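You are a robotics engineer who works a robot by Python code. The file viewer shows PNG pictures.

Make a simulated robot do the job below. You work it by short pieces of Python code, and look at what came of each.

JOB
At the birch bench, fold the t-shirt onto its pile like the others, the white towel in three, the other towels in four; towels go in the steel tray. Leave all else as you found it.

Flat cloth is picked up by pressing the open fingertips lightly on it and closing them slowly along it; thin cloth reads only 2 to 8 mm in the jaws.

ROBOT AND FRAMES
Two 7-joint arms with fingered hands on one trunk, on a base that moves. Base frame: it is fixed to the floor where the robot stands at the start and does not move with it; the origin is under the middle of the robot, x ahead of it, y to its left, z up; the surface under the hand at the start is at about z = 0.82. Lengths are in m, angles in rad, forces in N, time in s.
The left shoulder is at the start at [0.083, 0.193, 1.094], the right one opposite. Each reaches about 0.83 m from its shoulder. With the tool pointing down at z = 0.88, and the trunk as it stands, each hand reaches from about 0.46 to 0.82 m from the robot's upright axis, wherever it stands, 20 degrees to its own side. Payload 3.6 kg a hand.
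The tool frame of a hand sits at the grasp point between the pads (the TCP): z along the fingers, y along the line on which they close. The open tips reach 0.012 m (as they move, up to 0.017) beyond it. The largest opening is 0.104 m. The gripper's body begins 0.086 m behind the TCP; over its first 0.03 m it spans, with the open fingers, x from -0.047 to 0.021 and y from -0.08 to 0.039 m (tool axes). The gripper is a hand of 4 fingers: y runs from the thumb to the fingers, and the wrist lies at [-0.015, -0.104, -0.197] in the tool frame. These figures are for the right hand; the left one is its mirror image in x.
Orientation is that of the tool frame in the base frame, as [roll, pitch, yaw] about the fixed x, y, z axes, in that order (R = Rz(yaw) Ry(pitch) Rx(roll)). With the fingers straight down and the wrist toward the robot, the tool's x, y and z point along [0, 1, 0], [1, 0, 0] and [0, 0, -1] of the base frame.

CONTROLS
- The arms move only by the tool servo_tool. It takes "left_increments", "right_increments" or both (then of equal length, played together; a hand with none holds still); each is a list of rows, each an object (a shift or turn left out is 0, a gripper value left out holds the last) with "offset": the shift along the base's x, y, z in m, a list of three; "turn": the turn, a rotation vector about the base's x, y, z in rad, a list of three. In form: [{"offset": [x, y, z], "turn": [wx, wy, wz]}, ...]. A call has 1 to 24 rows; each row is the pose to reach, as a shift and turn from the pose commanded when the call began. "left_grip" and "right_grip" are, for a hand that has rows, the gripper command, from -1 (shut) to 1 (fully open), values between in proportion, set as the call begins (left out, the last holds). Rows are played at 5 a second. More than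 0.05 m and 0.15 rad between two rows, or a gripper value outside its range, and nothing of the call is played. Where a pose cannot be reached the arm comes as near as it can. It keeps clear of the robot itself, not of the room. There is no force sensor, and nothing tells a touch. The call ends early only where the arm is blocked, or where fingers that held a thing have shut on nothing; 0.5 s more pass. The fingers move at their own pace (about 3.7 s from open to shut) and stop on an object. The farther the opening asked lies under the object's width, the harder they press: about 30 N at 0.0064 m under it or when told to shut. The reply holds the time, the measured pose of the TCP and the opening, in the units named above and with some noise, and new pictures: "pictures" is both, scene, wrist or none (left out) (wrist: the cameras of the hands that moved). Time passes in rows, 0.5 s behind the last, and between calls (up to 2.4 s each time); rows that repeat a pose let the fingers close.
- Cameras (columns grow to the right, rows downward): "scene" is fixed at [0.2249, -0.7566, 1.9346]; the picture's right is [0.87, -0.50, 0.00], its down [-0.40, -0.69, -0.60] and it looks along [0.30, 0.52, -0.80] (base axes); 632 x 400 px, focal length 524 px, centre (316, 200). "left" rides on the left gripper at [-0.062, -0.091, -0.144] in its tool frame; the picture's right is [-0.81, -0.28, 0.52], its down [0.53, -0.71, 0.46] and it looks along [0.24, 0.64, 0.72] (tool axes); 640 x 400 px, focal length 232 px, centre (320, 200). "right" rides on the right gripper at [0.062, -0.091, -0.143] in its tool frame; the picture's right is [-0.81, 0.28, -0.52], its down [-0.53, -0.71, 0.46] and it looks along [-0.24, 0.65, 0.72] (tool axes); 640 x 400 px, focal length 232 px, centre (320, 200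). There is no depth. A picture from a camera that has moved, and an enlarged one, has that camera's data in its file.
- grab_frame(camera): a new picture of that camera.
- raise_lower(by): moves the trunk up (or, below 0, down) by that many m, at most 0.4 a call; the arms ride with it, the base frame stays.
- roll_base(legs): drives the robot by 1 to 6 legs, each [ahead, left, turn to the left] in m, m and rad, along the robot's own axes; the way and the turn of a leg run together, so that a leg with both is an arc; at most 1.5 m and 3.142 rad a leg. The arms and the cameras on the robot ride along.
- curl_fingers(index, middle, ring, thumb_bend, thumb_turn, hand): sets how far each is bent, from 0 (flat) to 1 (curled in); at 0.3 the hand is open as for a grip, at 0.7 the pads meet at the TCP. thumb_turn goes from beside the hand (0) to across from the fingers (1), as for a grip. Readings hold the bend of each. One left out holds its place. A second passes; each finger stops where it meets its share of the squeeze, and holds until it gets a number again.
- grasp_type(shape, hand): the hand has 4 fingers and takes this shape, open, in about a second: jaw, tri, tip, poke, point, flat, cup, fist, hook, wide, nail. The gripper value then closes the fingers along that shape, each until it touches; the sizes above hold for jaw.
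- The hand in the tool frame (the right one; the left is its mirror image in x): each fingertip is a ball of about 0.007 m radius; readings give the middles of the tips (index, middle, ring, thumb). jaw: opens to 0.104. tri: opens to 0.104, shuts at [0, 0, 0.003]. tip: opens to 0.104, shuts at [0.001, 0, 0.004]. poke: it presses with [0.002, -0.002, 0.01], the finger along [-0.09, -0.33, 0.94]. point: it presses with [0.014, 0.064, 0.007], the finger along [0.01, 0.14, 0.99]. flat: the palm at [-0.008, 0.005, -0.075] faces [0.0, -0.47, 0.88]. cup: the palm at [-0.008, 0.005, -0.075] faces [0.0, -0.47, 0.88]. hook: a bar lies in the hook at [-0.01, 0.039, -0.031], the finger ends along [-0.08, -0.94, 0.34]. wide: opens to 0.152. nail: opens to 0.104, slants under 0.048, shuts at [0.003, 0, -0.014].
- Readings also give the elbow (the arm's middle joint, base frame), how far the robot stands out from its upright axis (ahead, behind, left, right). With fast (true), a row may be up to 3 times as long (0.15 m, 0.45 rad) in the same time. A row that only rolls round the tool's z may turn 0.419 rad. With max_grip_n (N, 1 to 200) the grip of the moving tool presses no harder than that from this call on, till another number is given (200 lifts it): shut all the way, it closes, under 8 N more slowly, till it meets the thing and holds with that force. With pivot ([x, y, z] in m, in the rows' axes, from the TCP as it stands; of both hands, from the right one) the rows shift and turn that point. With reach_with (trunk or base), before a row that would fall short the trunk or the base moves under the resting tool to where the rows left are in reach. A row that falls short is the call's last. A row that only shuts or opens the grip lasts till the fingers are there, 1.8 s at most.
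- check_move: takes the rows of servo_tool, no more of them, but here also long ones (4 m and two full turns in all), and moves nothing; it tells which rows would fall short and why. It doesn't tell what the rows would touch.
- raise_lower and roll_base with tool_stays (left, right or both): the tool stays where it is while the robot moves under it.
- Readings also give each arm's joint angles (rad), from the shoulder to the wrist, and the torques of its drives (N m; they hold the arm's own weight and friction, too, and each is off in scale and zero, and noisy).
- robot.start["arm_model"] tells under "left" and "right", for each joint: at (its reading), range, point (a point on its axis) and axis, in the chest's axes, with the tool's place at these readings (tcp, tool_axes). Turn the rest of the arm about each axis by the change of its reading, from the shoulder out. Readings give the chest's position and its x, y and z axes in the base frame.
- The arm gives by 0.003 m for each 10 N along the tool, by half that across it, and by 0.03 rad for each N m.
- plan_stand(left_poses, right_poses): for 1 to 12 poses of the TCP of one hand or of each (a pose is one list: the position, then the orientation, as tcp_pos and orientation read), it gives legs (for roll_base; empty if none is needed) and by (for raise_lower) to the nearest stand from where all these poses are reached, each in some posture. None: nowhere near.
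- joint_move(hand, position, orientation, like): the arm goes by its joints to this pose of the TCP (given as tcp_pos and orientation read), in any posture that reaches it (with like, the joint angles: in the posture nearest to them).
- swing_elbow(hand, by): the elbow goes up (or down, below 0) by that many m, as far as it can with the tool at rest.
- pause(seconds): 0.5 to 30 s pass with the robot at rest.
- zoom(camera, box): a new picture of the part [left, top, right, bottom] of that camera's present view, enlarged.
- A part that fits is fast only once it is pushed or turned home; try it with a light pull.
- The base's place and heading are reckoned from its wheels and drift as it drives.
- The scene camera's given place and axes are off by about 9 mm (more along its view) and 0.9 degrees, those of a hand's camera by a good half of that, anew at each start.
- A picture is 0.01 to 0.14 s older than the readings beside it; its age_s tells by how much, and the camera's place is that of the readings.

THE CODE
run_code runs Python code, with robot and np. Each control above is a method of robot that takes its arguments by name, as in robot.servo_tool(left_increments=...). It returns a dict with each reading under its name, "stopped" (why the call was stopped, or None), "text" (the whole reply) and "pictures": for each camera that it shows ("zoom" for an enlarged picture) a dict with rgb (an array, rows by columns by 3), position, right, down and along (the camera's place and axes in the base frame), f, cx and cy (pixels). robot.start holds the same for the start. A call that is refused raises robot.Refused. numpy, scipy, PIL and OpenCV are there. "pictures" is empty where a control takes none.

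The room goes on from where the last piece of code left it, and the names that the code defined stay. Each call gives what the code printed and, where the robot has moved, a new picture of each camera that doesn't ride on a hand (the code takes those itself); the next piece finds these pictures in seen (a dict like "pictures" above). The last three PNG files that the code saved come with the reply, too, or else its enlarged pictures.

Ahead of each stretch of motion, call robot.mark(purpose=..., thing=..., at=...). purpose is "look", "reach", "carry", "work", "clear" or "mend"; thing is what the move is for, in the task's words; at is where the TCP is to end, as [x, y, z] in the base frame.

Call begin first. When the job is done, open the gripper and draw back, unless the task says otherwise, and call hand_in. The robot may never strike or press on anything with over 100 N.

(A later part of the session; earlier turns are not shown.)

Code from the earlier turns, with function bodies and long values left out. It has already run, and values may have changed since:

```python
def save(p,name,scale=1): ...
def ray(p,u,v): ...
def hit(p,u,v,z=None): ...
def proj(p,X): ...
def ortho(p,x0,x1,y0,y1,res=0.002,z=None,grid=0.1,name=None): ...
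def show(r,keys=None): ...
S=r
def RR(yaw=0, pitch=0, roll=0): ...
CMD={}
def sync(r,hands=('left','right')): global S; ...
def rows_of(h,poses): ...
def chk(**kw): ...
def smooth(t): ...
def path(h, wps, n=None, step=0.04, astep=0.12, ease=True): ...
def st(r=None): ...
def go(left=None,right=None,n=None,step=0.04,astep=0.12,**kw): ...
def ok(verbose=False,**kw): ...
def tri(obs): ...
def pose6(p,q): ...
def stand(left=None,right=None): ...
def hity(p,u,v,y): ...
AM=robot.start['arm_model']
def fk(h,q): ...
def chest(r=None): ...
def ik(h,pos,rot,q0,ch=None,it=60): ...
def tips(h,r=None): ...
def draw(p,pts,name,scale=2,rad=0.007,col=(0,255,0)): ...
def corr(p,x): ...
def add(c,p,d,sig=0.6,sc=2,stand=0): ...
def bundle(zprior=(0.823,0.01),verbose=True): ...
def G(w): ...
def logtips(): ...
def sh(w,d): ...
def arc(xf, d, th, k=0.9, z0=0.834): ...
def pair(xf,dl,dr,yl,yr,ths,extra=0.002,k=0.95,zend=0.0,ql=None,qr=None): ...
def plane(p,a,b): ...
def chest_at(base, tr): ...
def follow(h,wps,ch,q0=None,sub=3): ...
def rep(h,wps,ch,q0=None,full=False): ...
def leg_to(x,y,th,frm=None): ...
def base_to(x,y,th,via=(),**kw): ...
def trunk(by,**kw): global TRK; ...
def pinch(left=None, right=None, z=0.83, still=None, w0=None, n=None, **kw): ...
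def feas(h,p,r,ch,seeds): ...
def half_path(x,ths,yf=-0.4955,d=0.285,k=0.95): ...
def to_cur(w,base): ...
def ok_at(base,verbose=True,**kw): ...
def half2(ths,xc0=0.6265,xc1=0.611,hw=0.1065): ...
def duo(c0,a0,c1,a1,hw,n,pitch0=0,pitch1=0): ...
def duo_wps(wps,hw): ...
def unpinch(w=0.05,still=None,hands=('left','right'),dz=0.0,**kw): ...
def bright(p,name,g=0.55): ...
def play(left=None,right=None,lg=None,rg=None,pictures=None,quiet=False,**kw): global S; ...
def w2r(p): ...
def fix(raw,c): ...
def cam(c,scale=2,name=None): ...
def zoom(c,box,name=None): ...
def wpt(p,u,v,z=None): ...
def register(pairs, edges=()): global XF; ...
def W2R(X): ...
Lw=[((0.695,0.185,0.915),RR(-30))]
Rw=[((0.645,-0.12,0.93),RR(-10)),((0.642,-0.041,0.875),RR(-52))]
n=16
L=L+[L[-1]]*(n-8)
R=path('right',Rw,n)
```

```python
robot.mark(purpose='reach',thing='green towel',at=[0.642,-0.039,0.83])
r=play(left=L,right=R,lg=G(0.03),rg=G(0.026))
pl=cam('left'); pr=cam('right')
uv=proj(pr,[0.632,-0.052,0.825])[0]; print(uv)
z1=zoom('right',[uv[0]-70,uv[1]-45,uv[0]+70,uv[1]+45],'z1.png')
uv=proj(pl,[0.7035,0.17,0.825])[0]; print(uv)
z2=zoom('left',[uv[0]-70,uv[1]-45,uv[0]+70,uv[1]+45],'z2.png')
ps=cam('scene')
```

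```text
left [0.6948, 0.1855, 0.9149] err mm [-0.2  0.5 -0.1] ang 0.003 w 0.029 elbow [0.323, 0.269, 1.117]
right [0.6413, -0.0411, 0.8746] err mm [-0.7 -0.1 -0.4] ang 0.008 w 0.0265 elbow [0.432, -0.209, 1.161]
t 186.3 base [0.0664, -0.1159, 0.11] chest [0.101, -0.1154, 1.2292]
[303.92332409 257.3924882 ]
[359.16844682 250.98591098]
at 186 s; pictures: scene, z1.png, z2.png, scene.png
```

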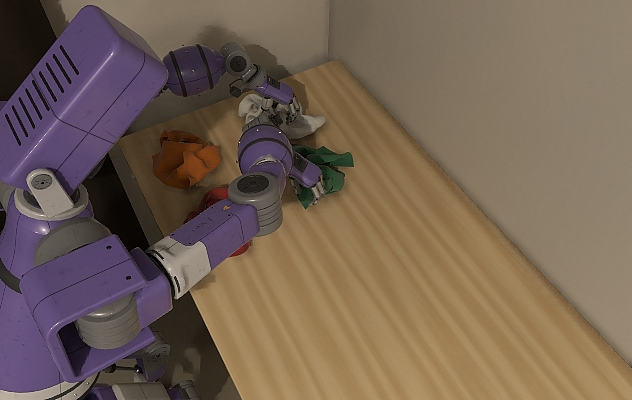

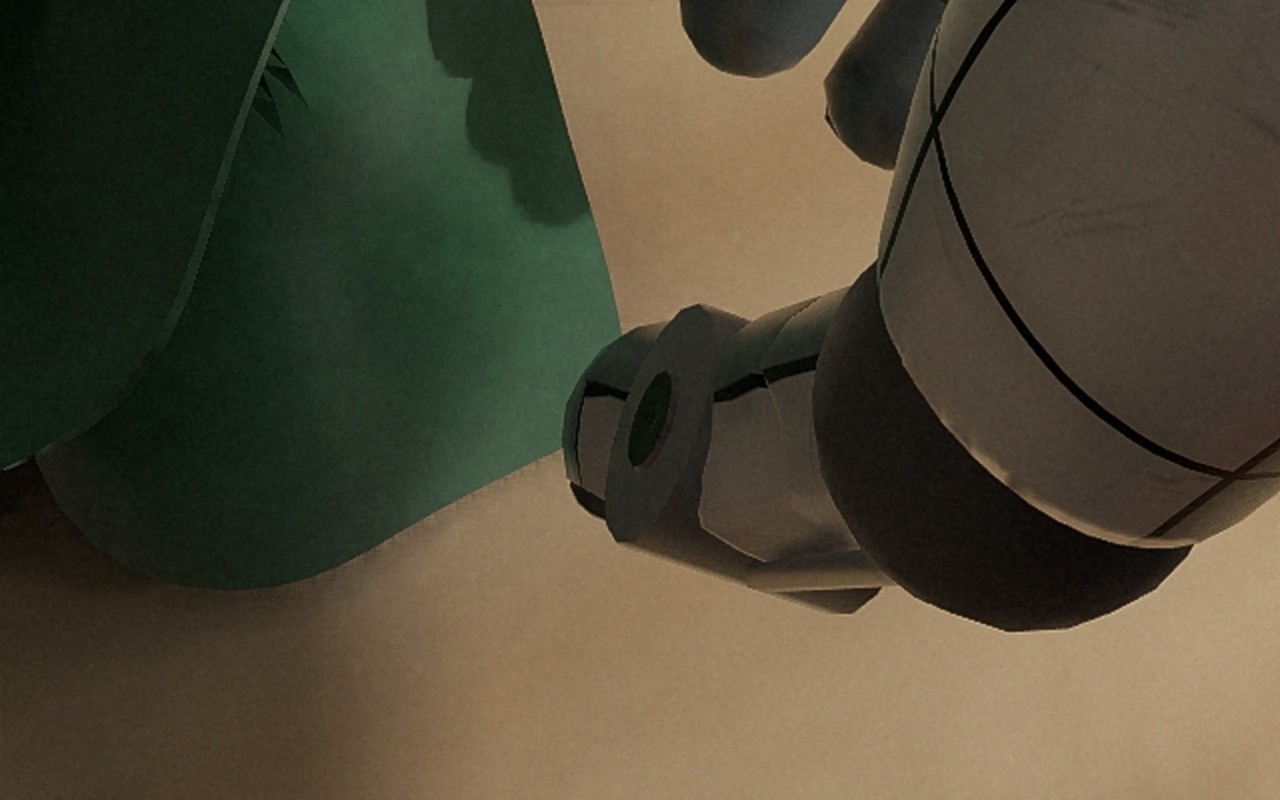

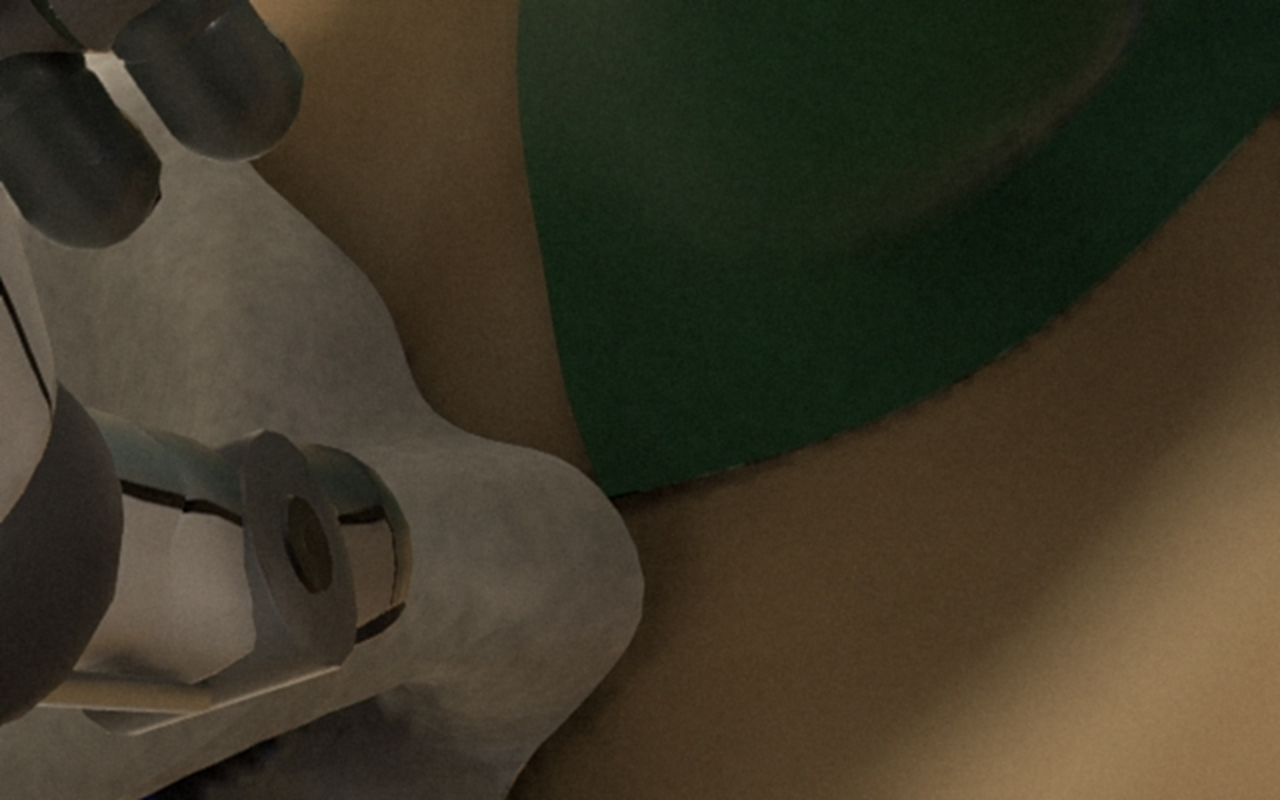

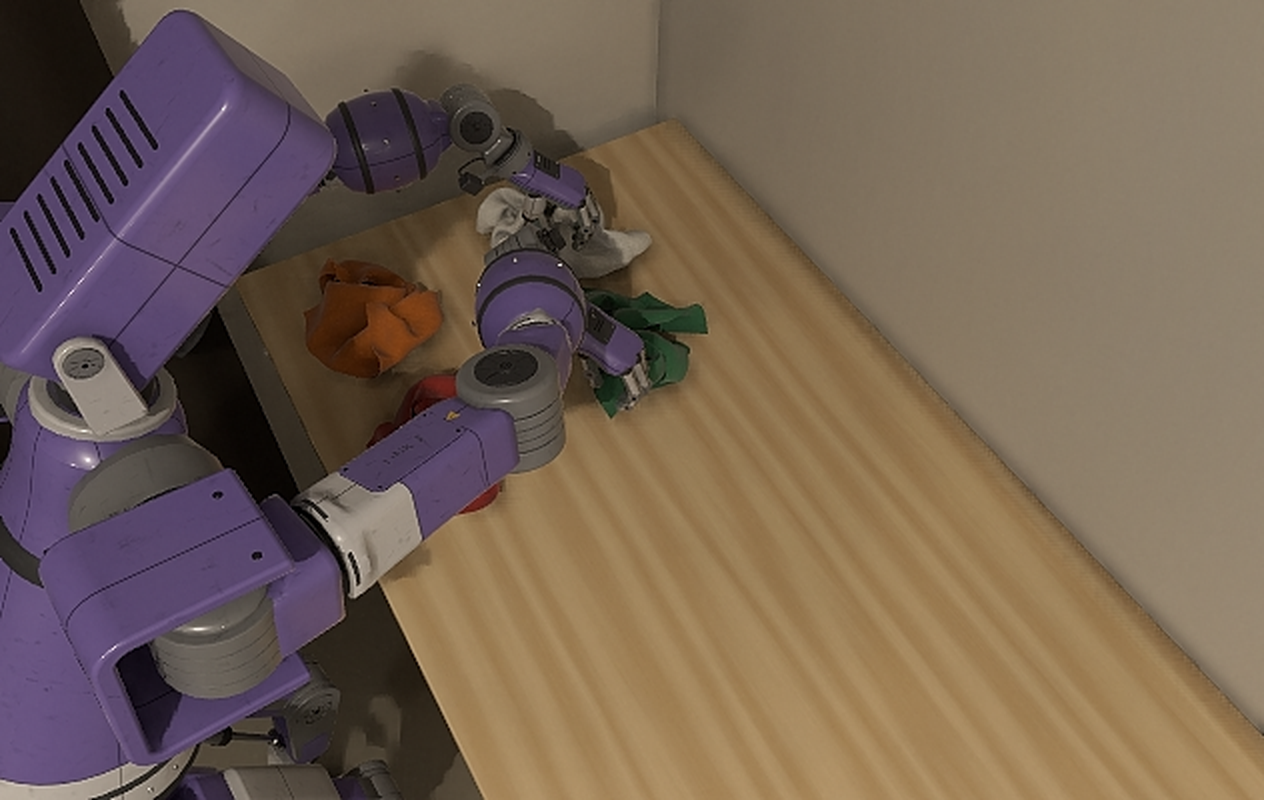

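```python
for u,v in[(535,0),(620,330),(640,420),(560,450),(420,520),(250,590)]: print('B',np.round(hit(z1,u/2,v/2,0.823),4))
for u,v in[(612,497),(560,360),(520,100),(830,440),(1050,325),(1270,120)]: print('A',np.round(hit(z2,u/2,v/2,0.823),4))
def plan_tips(h,c,yaw,w,z=0.823):
    s=1 if h=='right' else -1
    q=RR(yaw); T=np.array([[0.006*s,w/2+0.0075,0],[-0.011*s,w/2+0.0075,0],[-0.028*s,w/2+0.0075,0],[0,-w/2-0.0075,0],[0,0,0]])
    return np.array([c[0],c[1],z])+q.apply(T)
draw(z1,plan_tips('right',(0.643,-0.037),-52,0.026),'z1.png')
draw(z2,plan_tips('left',(0.706,0.160),5,0.03),'z2.png')
uv=proj(z1,[[0.662,-0.045,0.823]])[0];print(uv*2)
```

```text
B [ 0.6773 -0.0645  0.823 ]
B [ 0.6398 -0.0551  0.823 ]
B [ 0.6305 -0.0524  0.823 ]
B [ 0.6316 -0.0424  0.823 ]
B [ 0.6319 -0.0254  0.823 ]
B [ 0.6335 -0.0075  0.823 ]
A [0.7008 0.1817 0.823 ]
A [0.7171 0.1714 0.823 ]
A [0.7446 0.1446 0.823 ]
A [0.6816 0.1618 0.823 ]
A [0.6671 0.1377 0.823 ]
A [0.6584 0.1053 0.823 ]
[[452.07213826 176.72460382]]
at 186 s; pictures: z1.png, z2.png
```

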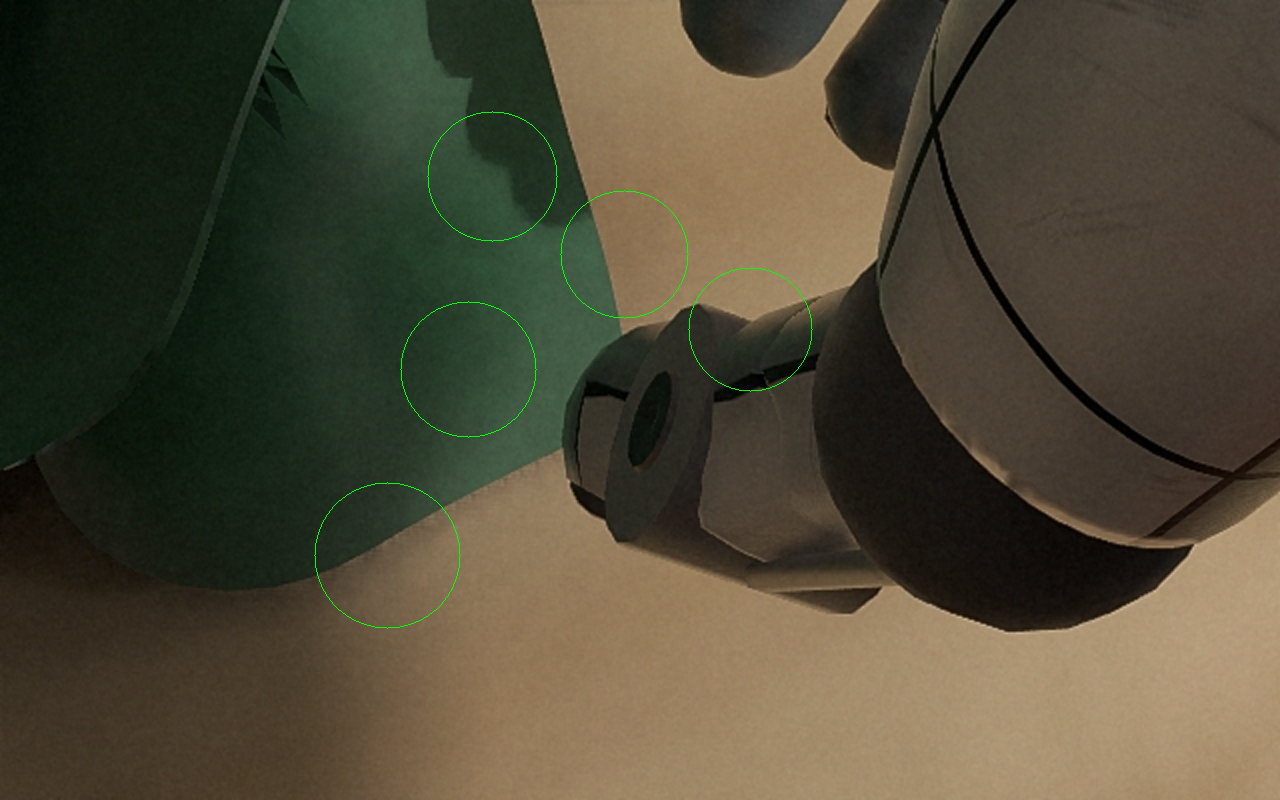

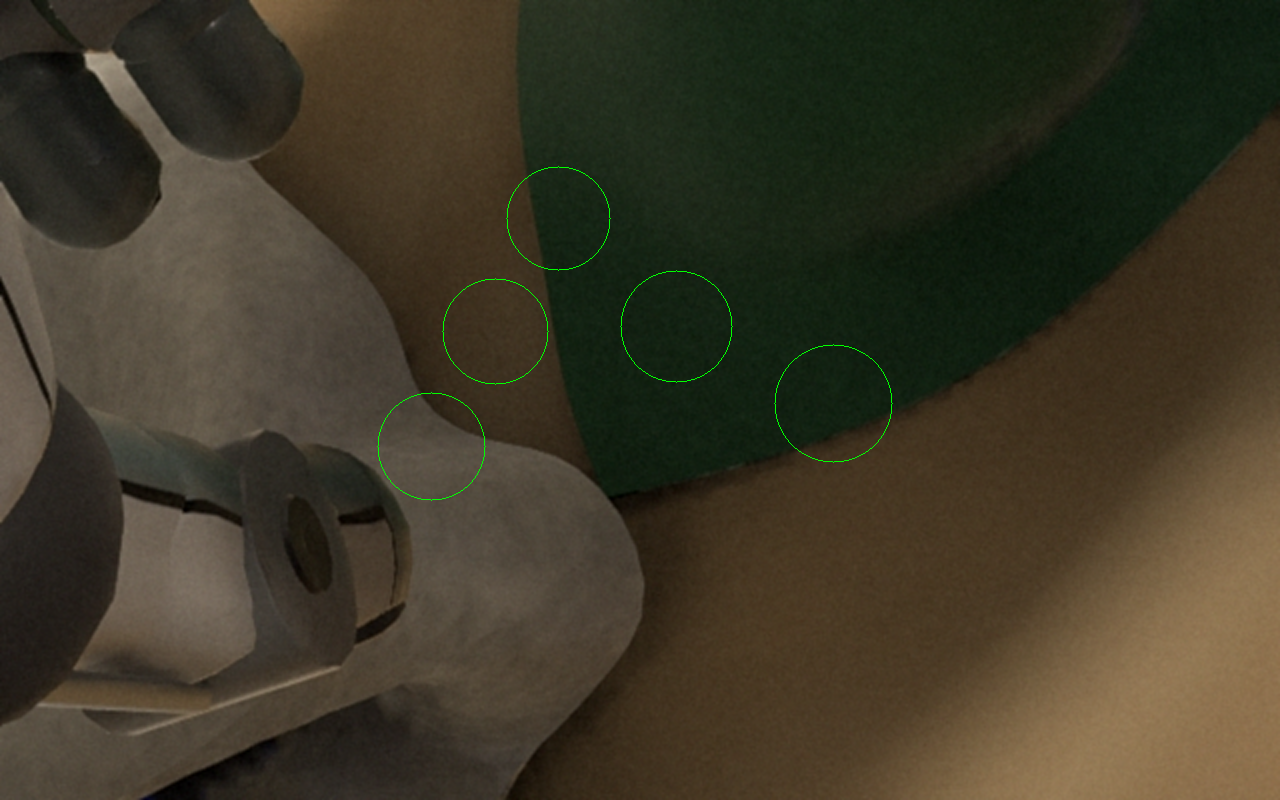

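```python
Rw=[((0.642,-0.0365,0.85),RR(-58)),((0.642,-0.0365,0.830),RR(-58))]
R=path('right',Rw,4)
print(ok(True,right=R))
r=play(right=R)
if not r.get('bad'):
    r=pinch(right=True,z=0.830,max_grip_n=15)
    pr=cam('right',0)
    uv=proj(pr,CMD['right'][0])[0]
    z1=zoom('right',[uv[0]-90,uv[1]-55,uv[0]+90,uv[1]+55],'z1.png')
    ps=cam('scene',0); uv=proj(ps,CMD['right'][0])[0]
    z2=zoom('scene',[uv[0]-50,uv[1]-40,uv[0]+50,uv[1]+24],'z2.png')
    print(S['right_joint angles'])
```

```text
True
left [0.6945, 0.1852, 0.9154] err mm [-0.5  0.2  0.4] ang 0.003 w 0.029 elbow [0.323, 0.27, 1.116]
right [0.6417, -0.0363, 0.832] err mm [-0.3  0.2  2. ] ang 0.004 w 0.0267 elbow [0.406, -0.173, 1.119]
t 187.6 base [0.0664, -0.116, 0.11] chest [0.1006, -0.1156, 1.2291]
left [0.6945, 0.1852, 0.9153] err mm [-0.5  0.2  0.3] ang 0.003 w 0.029 elbow [0.323, 0.27, 1.116]
right [0.6421, -0.036, 0.8329] err mm [0.1 0.5 2.9] ang 0.006 w 0.0 elbow [0.406, -0.173, 1.12]
t 190.9 base [0.0664, -0.116, 0.11] chest [0.1007, -0.1155, 1.229]
[1.641, -0.239, -1.723, 0.623, -2.281, 1.587, -1.033]
at 191 s; pictures: scene, z1.png, z2.png
```

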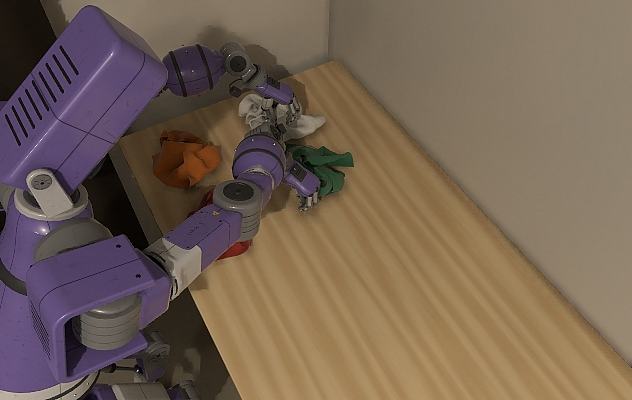

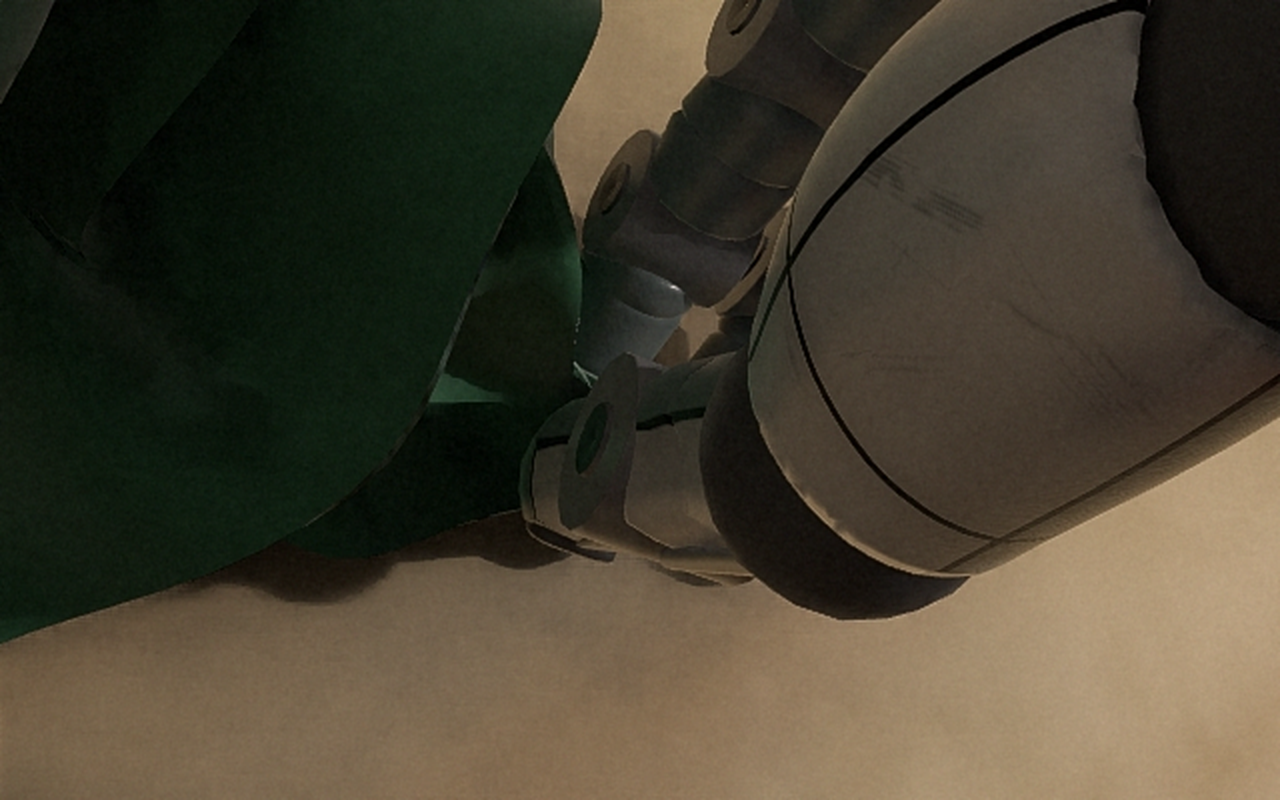

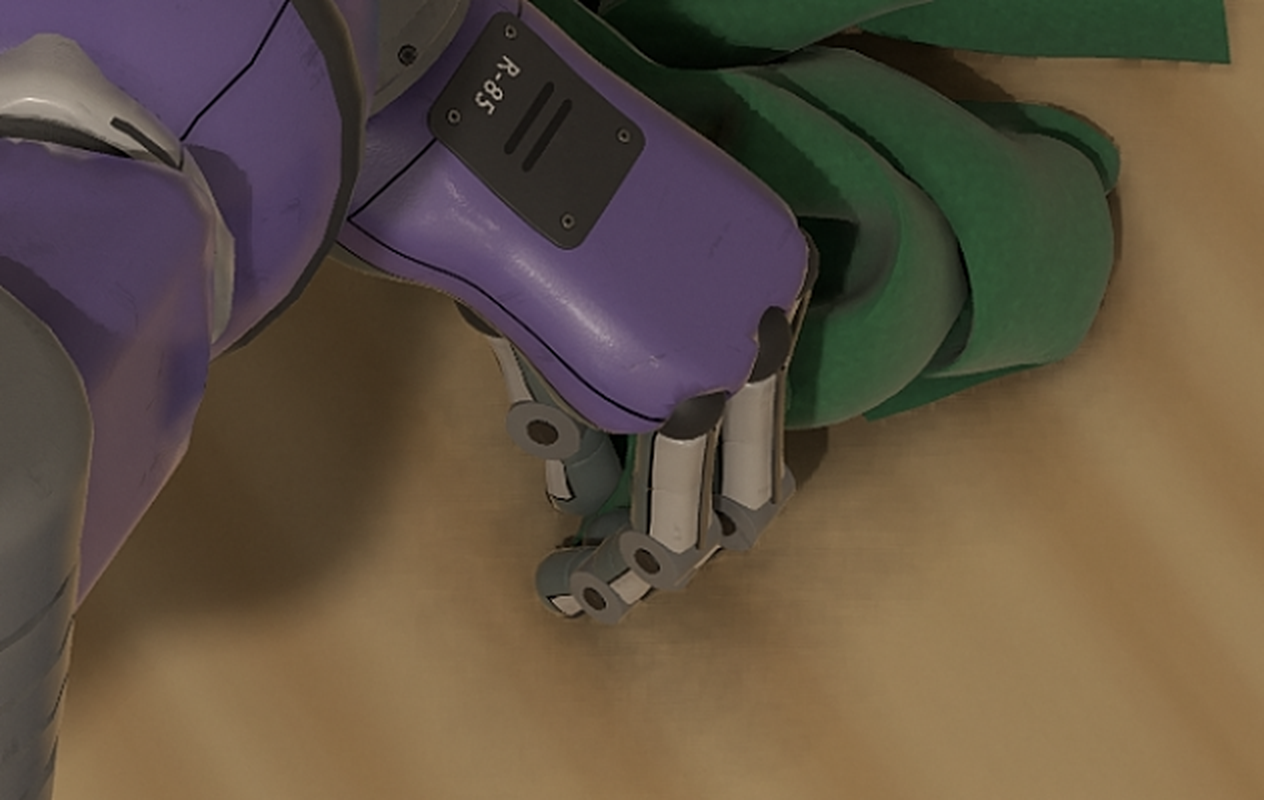

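```python
Rw=[((0.641,-0.037,0.855),RR(-48)),((0.638,-0.042,0.875),RR(20))]
n=13
R=path('right',Rw,10); R+= [R[-1]]*(n-10)
L=[CMD['left']]*3+path('left',[((0.703,0.157,0.875),RR(-8)),((0.704,0.156,0.85),RR(-5))],7)
L+= [(np.array([0.704,0.156,z]),RR(-5)) for z in(0.84,0.833,0.830)]
def campos(h,w): return np.array(w[0])+w[1].apply([0.062*(-1 if h=='left' else 1),-0.091,-0.144])
print([round(float(np.linalg.norm(campos('left',a)-campos('right',b))),3) for a,b in zip(L,R)])
if ok(True,left=L,right=R):
    robot.mark(purpose='reach',thing='green towel',at=[0.704,0.156,0.83])
    r=play(left=L,right=R,lg=G(0.033))
    pl=cam('left',0); pr=cam('right',0)
    uv=proj(pl,CMD['left'][0])[0]
    z1=zoom('left',[uv[0]-90,uv[1]-55,uv[0]+90,uv[1]+55],'z1.png')
    uv=proj(pr,CMD['right'][0])[0]
    z2=zoom('right',[uv[0]-130,uv[1]-80,uv[0]+50,uv[1]+50],'z2.png')
```

```text
[0.131, 0.126, 0.126, 0.117, 0.112, 0.111, 0.113, 0.119, 0.127, 0.142, 0.144, 0.146, 0.147]
left [0.7045, 0.1556, 0.8327] err mm [ 0.5 -0.4  2.7] ang 0.005 w 0.032 elbow [0.324, 0.244, 1.079]
right [0.638, -0.0424, 0.8758] err mm [ 0.  -0.4  0.8] ang 0.002 w 0.0 elbow [0.446, -0.347, 1.168]
t 193.7 base [0.0664, -0.1159, 0.11] chest [0.1009, -0.1156, 1.2287]
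at 194 s; pictures: scene, z1.png, z2.png
```

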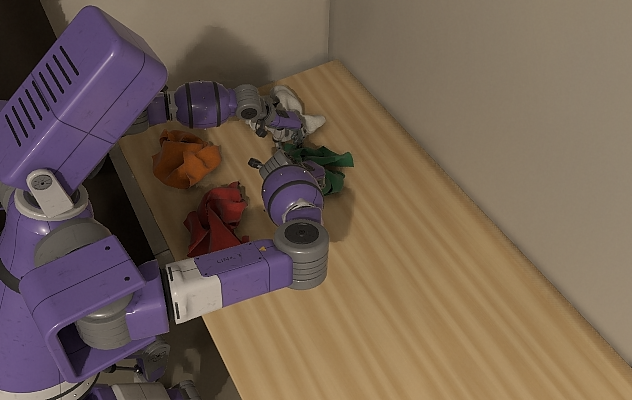

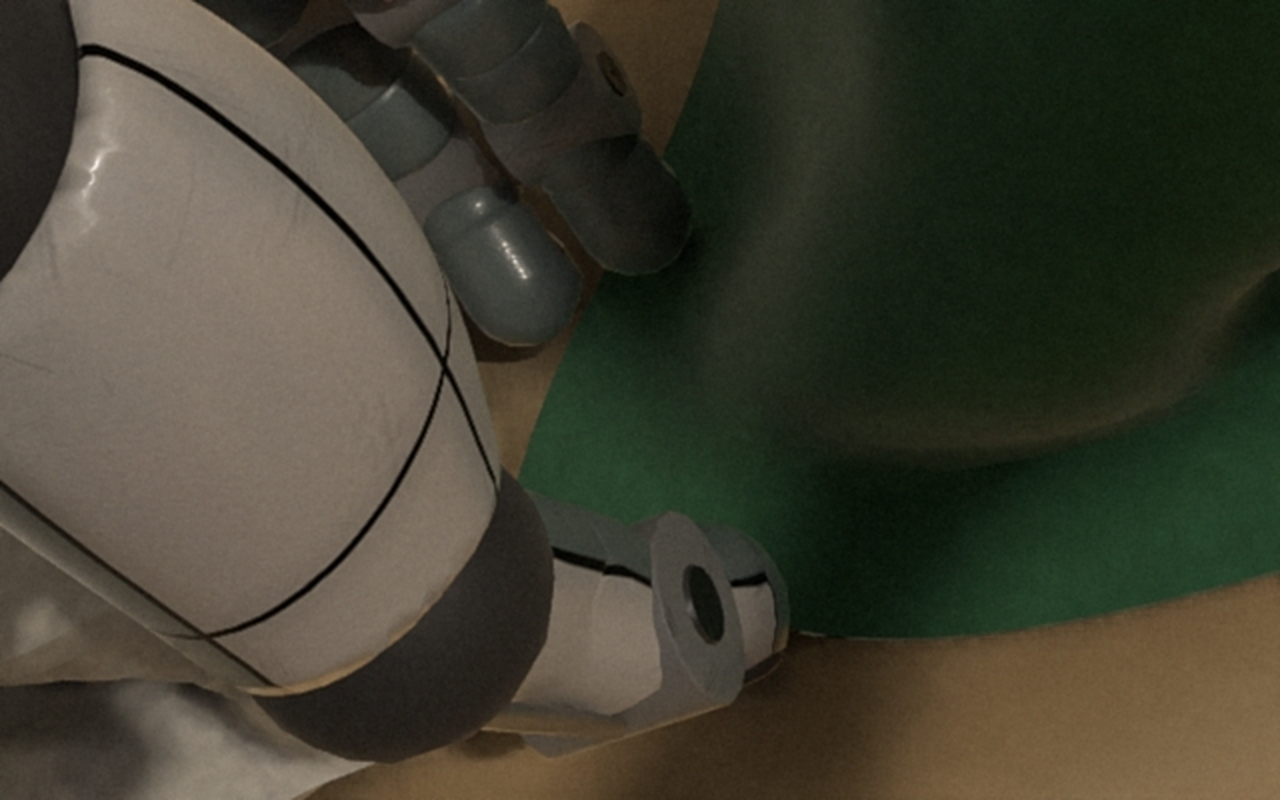

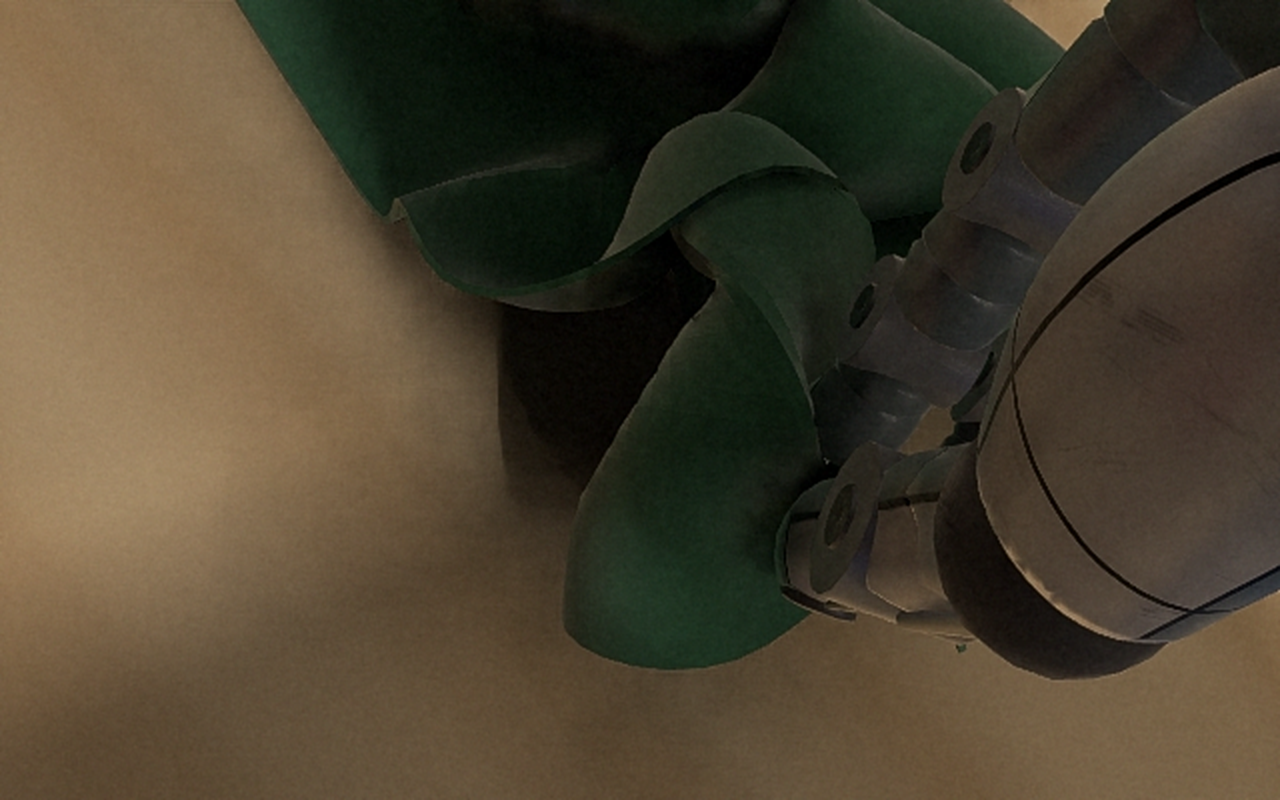

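```python
r=pinch(left=True,z=0.830,max_grip_n=15)
pl=cam('left',0)
uv=proj(pl,CMD['left'][0])[0]
z1=zoom('left',[uv[0]-90,uv[1]-55,uv[0]+90,uv[1]+55],'z1.png')
for pit in(0,20,40):
    Lw=[((0.70,0.145,0.89),RR(-5)),((0.69,0.07,1.02),RR(0,pit/2)),((0.68,-0.02,1.19),RR(0,pit))]
    Rw=[((0.645,-0.07,0.90),RR(15)),((0.665,-0.18,1.02),RR(5,pit/2)),((0.68,-0.285,1.19),RR(0,pit))]
    print(pit,ok(True,left=path('left',Lw,14),right=path('right',Rw,14)))
    print(rep('left',Lw,chest(),full=True)); print(rep('right',Rw,chest(),full=True))
```

```text
left [0.7043, 0.1556, 0.832] err mm [ 0.3 -0.4  2. ] ang 0.004 w 0.0 elbow [0.324, 0.244, 1.079]
right [0.6379, -0.0423, 0.8755] err mm [-0.1 -0.3  0.5] ang 0.002 w 0.0 elbow [0.446, -0.347, 1.168]
t 197.4 base [0.0664, -0.116, 0.11] chest [0.101, -0.1156, 1.2286]
0 True
    [0.7  0.14 0.89] 0.000 [ 1.46  0.61 -1.1   1.23  0.89 -0.97  0.4 ] [0.32 0.26 1.1 ]
    [0.69 0.07 1.02] 0.000 [ 1.66  0.53 -1.08  1.45  0.84 -1.35  0.68] [0.35 0.24 1.15]
    [ 0.68 -0.02  1.19] 0.000 [ 2.    0.27 -1.02  1.31  0.94 -1.66  0.73] [0.4  0.17 1.24]
ok ok ok
    [ 0.64 -0.07  0.9 ] 0.000 [ 1.87  0.4  -1.82  1.56 -2.32  1.02 -1.83] [ 0.44 -0.37  1.18]
    [ 0.66 -0.18  1.02] 0.000 [ 2.1   0.69 -1.75  1.73 -2.09  1.17 -1.93] [ 0.42 -0.45  1.25]
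    [ 0.68 -0.28  1.19] 0.000 [ 2.38  0.84 -1.63  1.57 -1.78  1.38 -2.29] [ 0.37 -0.49  1.31]
ok ok ok
20 True
    [0.7  0.14 0.89] 0.000 [ 1.46  0.61 -1.1   1.23  0.89 -0.97  0.4 ] [0.32 0.26 1.1 ]
    [0.69 0.07 1.02] 0.000 [ 1.57  0.61 -1.07  1.63  0.67 -1.25  0.8 ] [0.33 0.26 1.13]
    [ 0.68 -0.02  1.19] 0.000 [ 1.85  0.41 -1.02  1.7   0.65 -1.53  0.91] [0.38 0.21 1.2 ]
ok ok ok
    [ 0.64 -0.07  0.9 ] 0.000 [ 1.87  0.4  -1.82  1.56 -2.32  1.02 -1.83] [ 0.44 -0.37  1.18]
    [ 0.66 -0.18  1.02] 0.000 [ 2.07  0.74 -1.77  1.88 -2.36  1.16 -1.75] [ 0.41 -0.47  1.24]
    [ 0.68 -0.28  1.19] 0.000 [ 2.35  1.   -1.66  1.92 -2.18  1.22 -2.  ] [ 0.35 -0.53  1.29]
ok ok ok
40 True
    [0.7  0.14 0.89] 0.000 [ 1.46  0.61 -1.1   1.23  0.89 -0.97  0.4 ] [0.32 0.26 1.1 ]
    [0.69 0.07 1.02] 0.000 [ 1.48  0.67 -1.05  1.75  0.47 -1.14  0.91] [0.31 0.28 1.11]
    [ 0.68 -0.02  1.19] 0.000 [ 1.67  0.49 -1.02  1.94  0.23 -1.39  1.04] [0.36 0.23 1.15]
ok ok ok
    [ 0.64 -0.07  0.9 ] 0.000 [ 1.87  0.4  -1.82  1.56 -2.32  1.02 -1.83] [ 0.44 -0.37  1.18]
    [ 0.66 -0.18  1.02] 0.000 [ 2.02  0.78 -1.8   1.99 -2.64  1.18 -1.59] [ 0.4  -0.48  1.23]
    [ 0.68 -0.28  1.19] 0.000 [ 2.25  1.1  -1.71  2.15 -2.72  1.17 -1.7 ] [ 0.33 -0.55  1.26]
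ok ok ok
at 197 s; pictures: scene, z1.png
```

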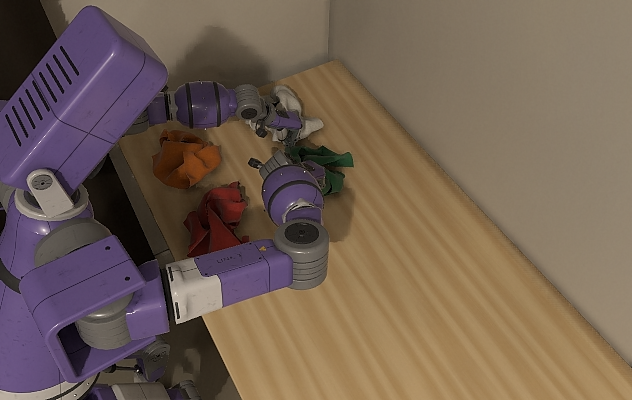

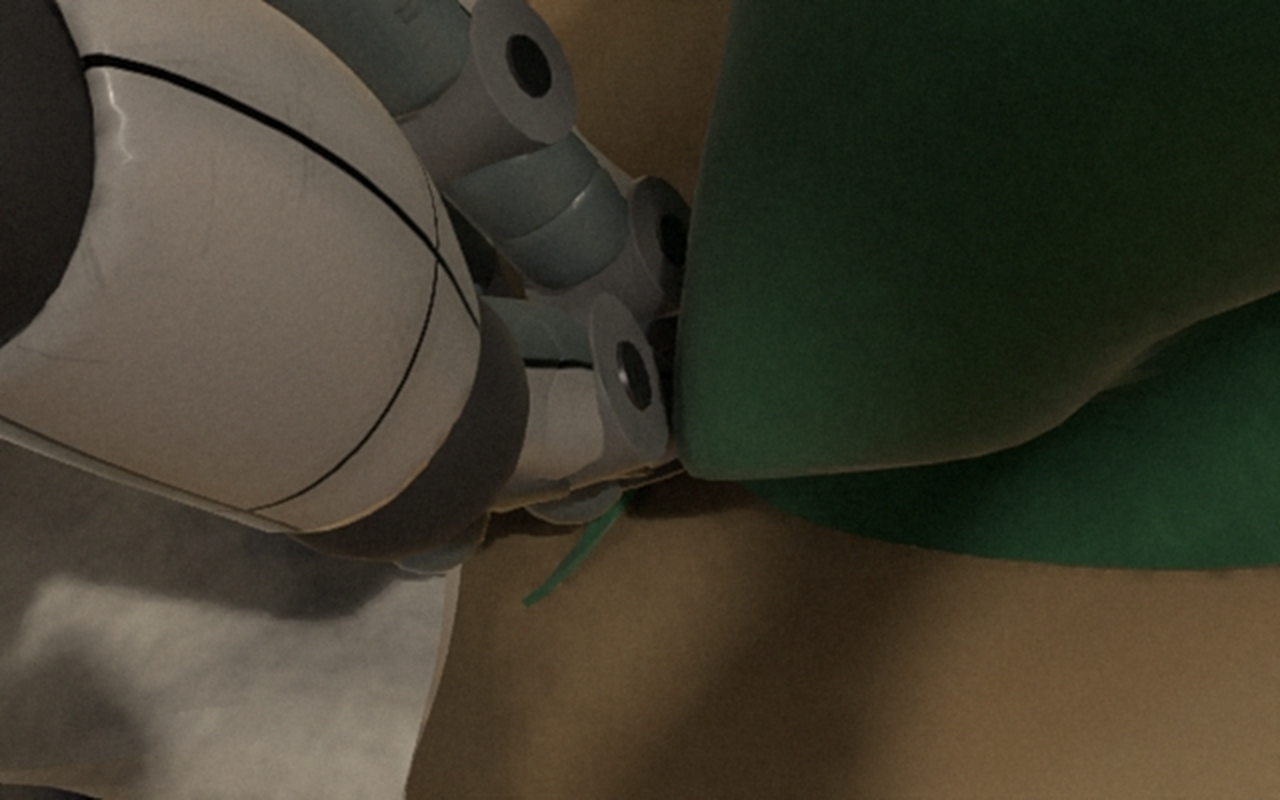

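```python
Lw=[((0.70,0.145,0.89),RR(-5)),((0.69,0.05,1.02),RR(0,5)),((0.69,-0.09,1.19),RR(0,15))]
Rw=[((0.645,-0.075,0.90),RR(15)),((0.67,-0.205,1.02),RR(5,5)),((0.69,-0.355,1.19),RR(0,15))]
L=path('left',Lw,14);R=path('right',Rw,14)
print([round(float(np.linalg.norm(a[0]-b[0])),3) for a,b in zip(L,R)])
if ok(True,left=L,right=R):
    robot.mark(purpose='work',thing='green towel',at=[0.69,-0.22,1.19])
    r=play(left=L,right=R)
    pl=cam('left'); pr=cam('right'); ps=cam('scene')
```

```text
[0.228, 0.242, 0.244, 0.248, 0.251, 0.255, 0.259, 0.26, 0.26, 0.261, 0.262, 0.263, 0.264, 0.265]
left [0.6898, -0.0903, 1.19] err mm [-0.2 -0.3  0. ] ang 0.002 w 0.0 elbow [0.404, 0.145, 1.222]
right [0.6898, -0.355, 1.1899] err mm [-0.2  0.  -0.1] ang 0.004 w 0.0 elbow [0.324, -0.552, 1.282]
t 201.4 base [0.0664, -0.116, 0.11] chest [0.101, -0.1155, 1.2295]
at 203 s; pictures: scene, left.png, right.png, scene.png
```

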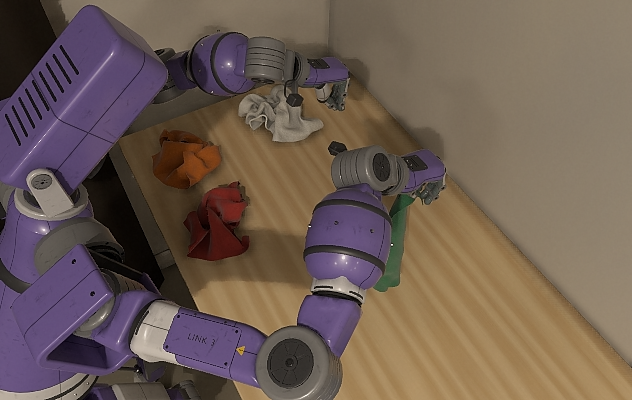

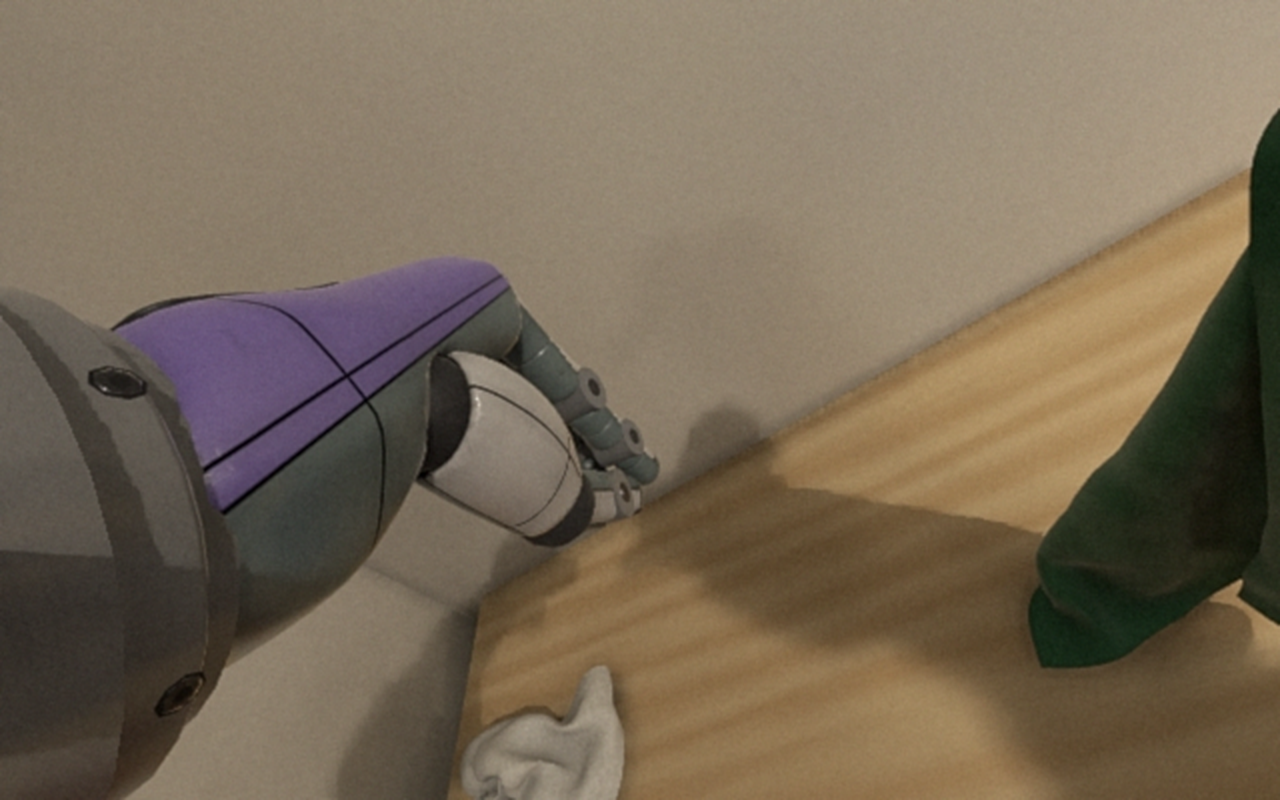

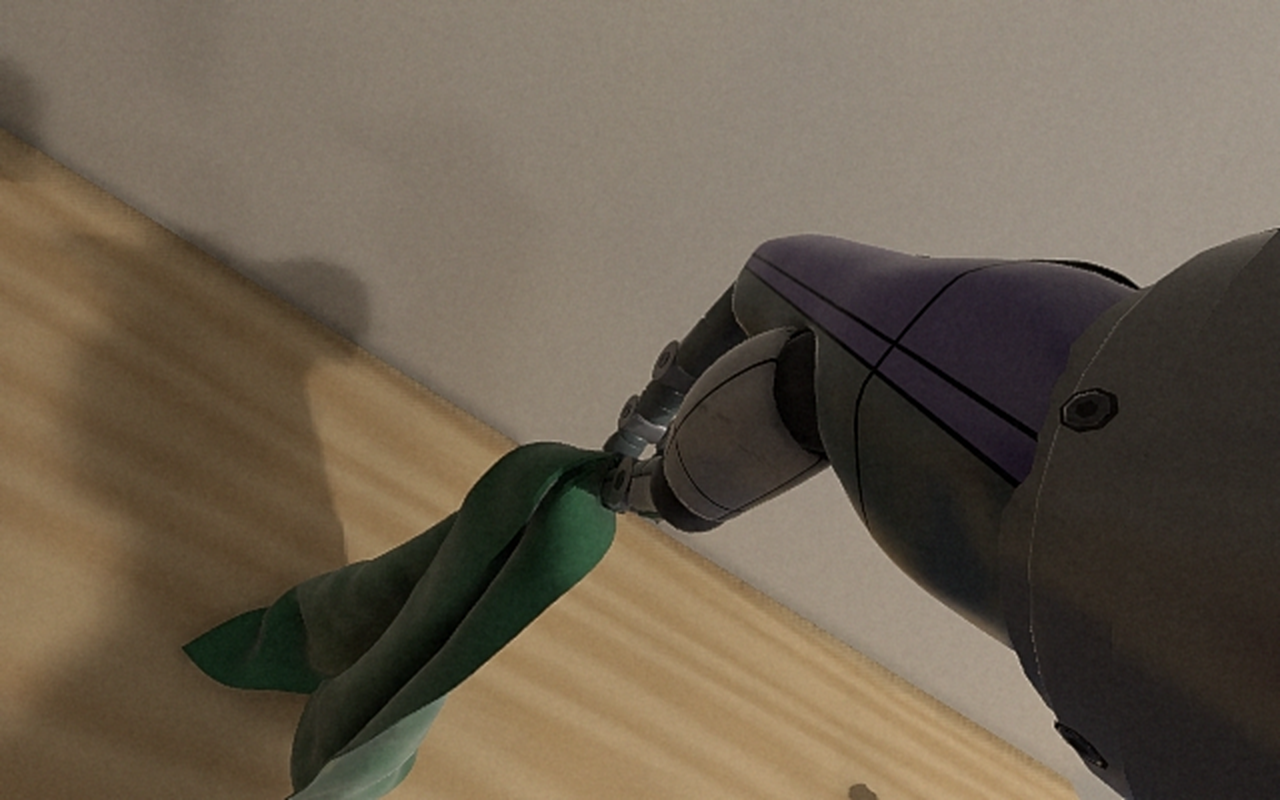

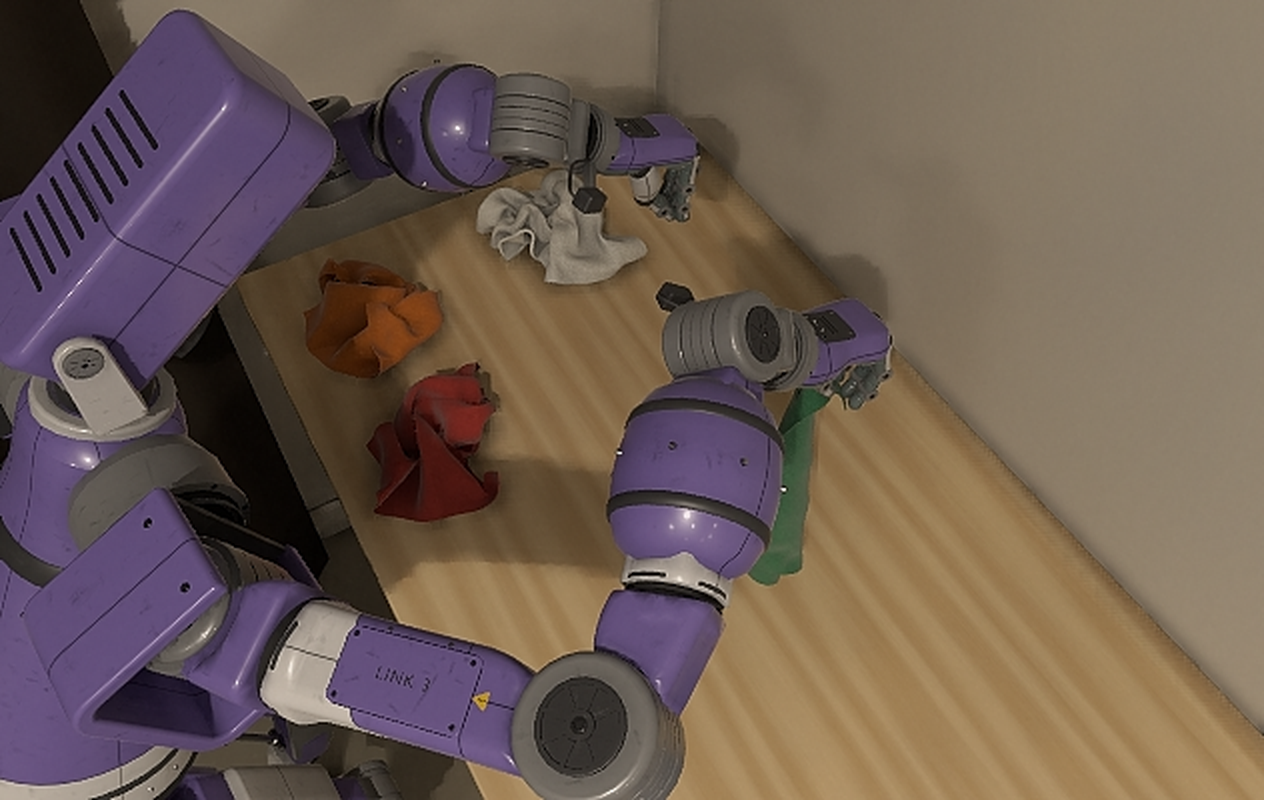

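```python
z1=zoom('left',[480,200,640,360],'z1.png')
z2=zoom('right',[70,200,340,400],'z2.png')
z3=zoom('scene',[330,150,460,310],'z3.png')
print({k:v for k,v in S.items() if 'left' in k and k!='text'})
```

```text
{'left_tcp_pos': [0.6898, -0.0903, 1.19], 'left_orientation': [2.88, 0.002, 1.572], 'left_gripper_width': 0.0, 'left_shape': 'jaw', 'left_bend': [0.7, 0.71, 0.71, 0.71, 1.0], 'left_fingertips': [[-0.0075, 0.0016, 0.0033], [0.0115, 0.0032, 0.0043], [0.0287, 0.0041, -0.0005], [0.0026, -0.0053, 0.0022]], 'left_joint angles': [1.93, 0.188, -1.07, 1.475, 0.672, -1.567, 0.935], 'left_joint torques': [14.96, -1.27, 8.07, 1.1, -0.8, 0.42, 0.02], 'left_elbow': [0.404, 0.145, 1.222], "left joints allow a turn about the tool's z of": [1.745, -1.396], 'trunk travel left (down, up)': [-0.45, 0.086]}
at 205 s; pictures: z1.png, z2.png, z3.png
```

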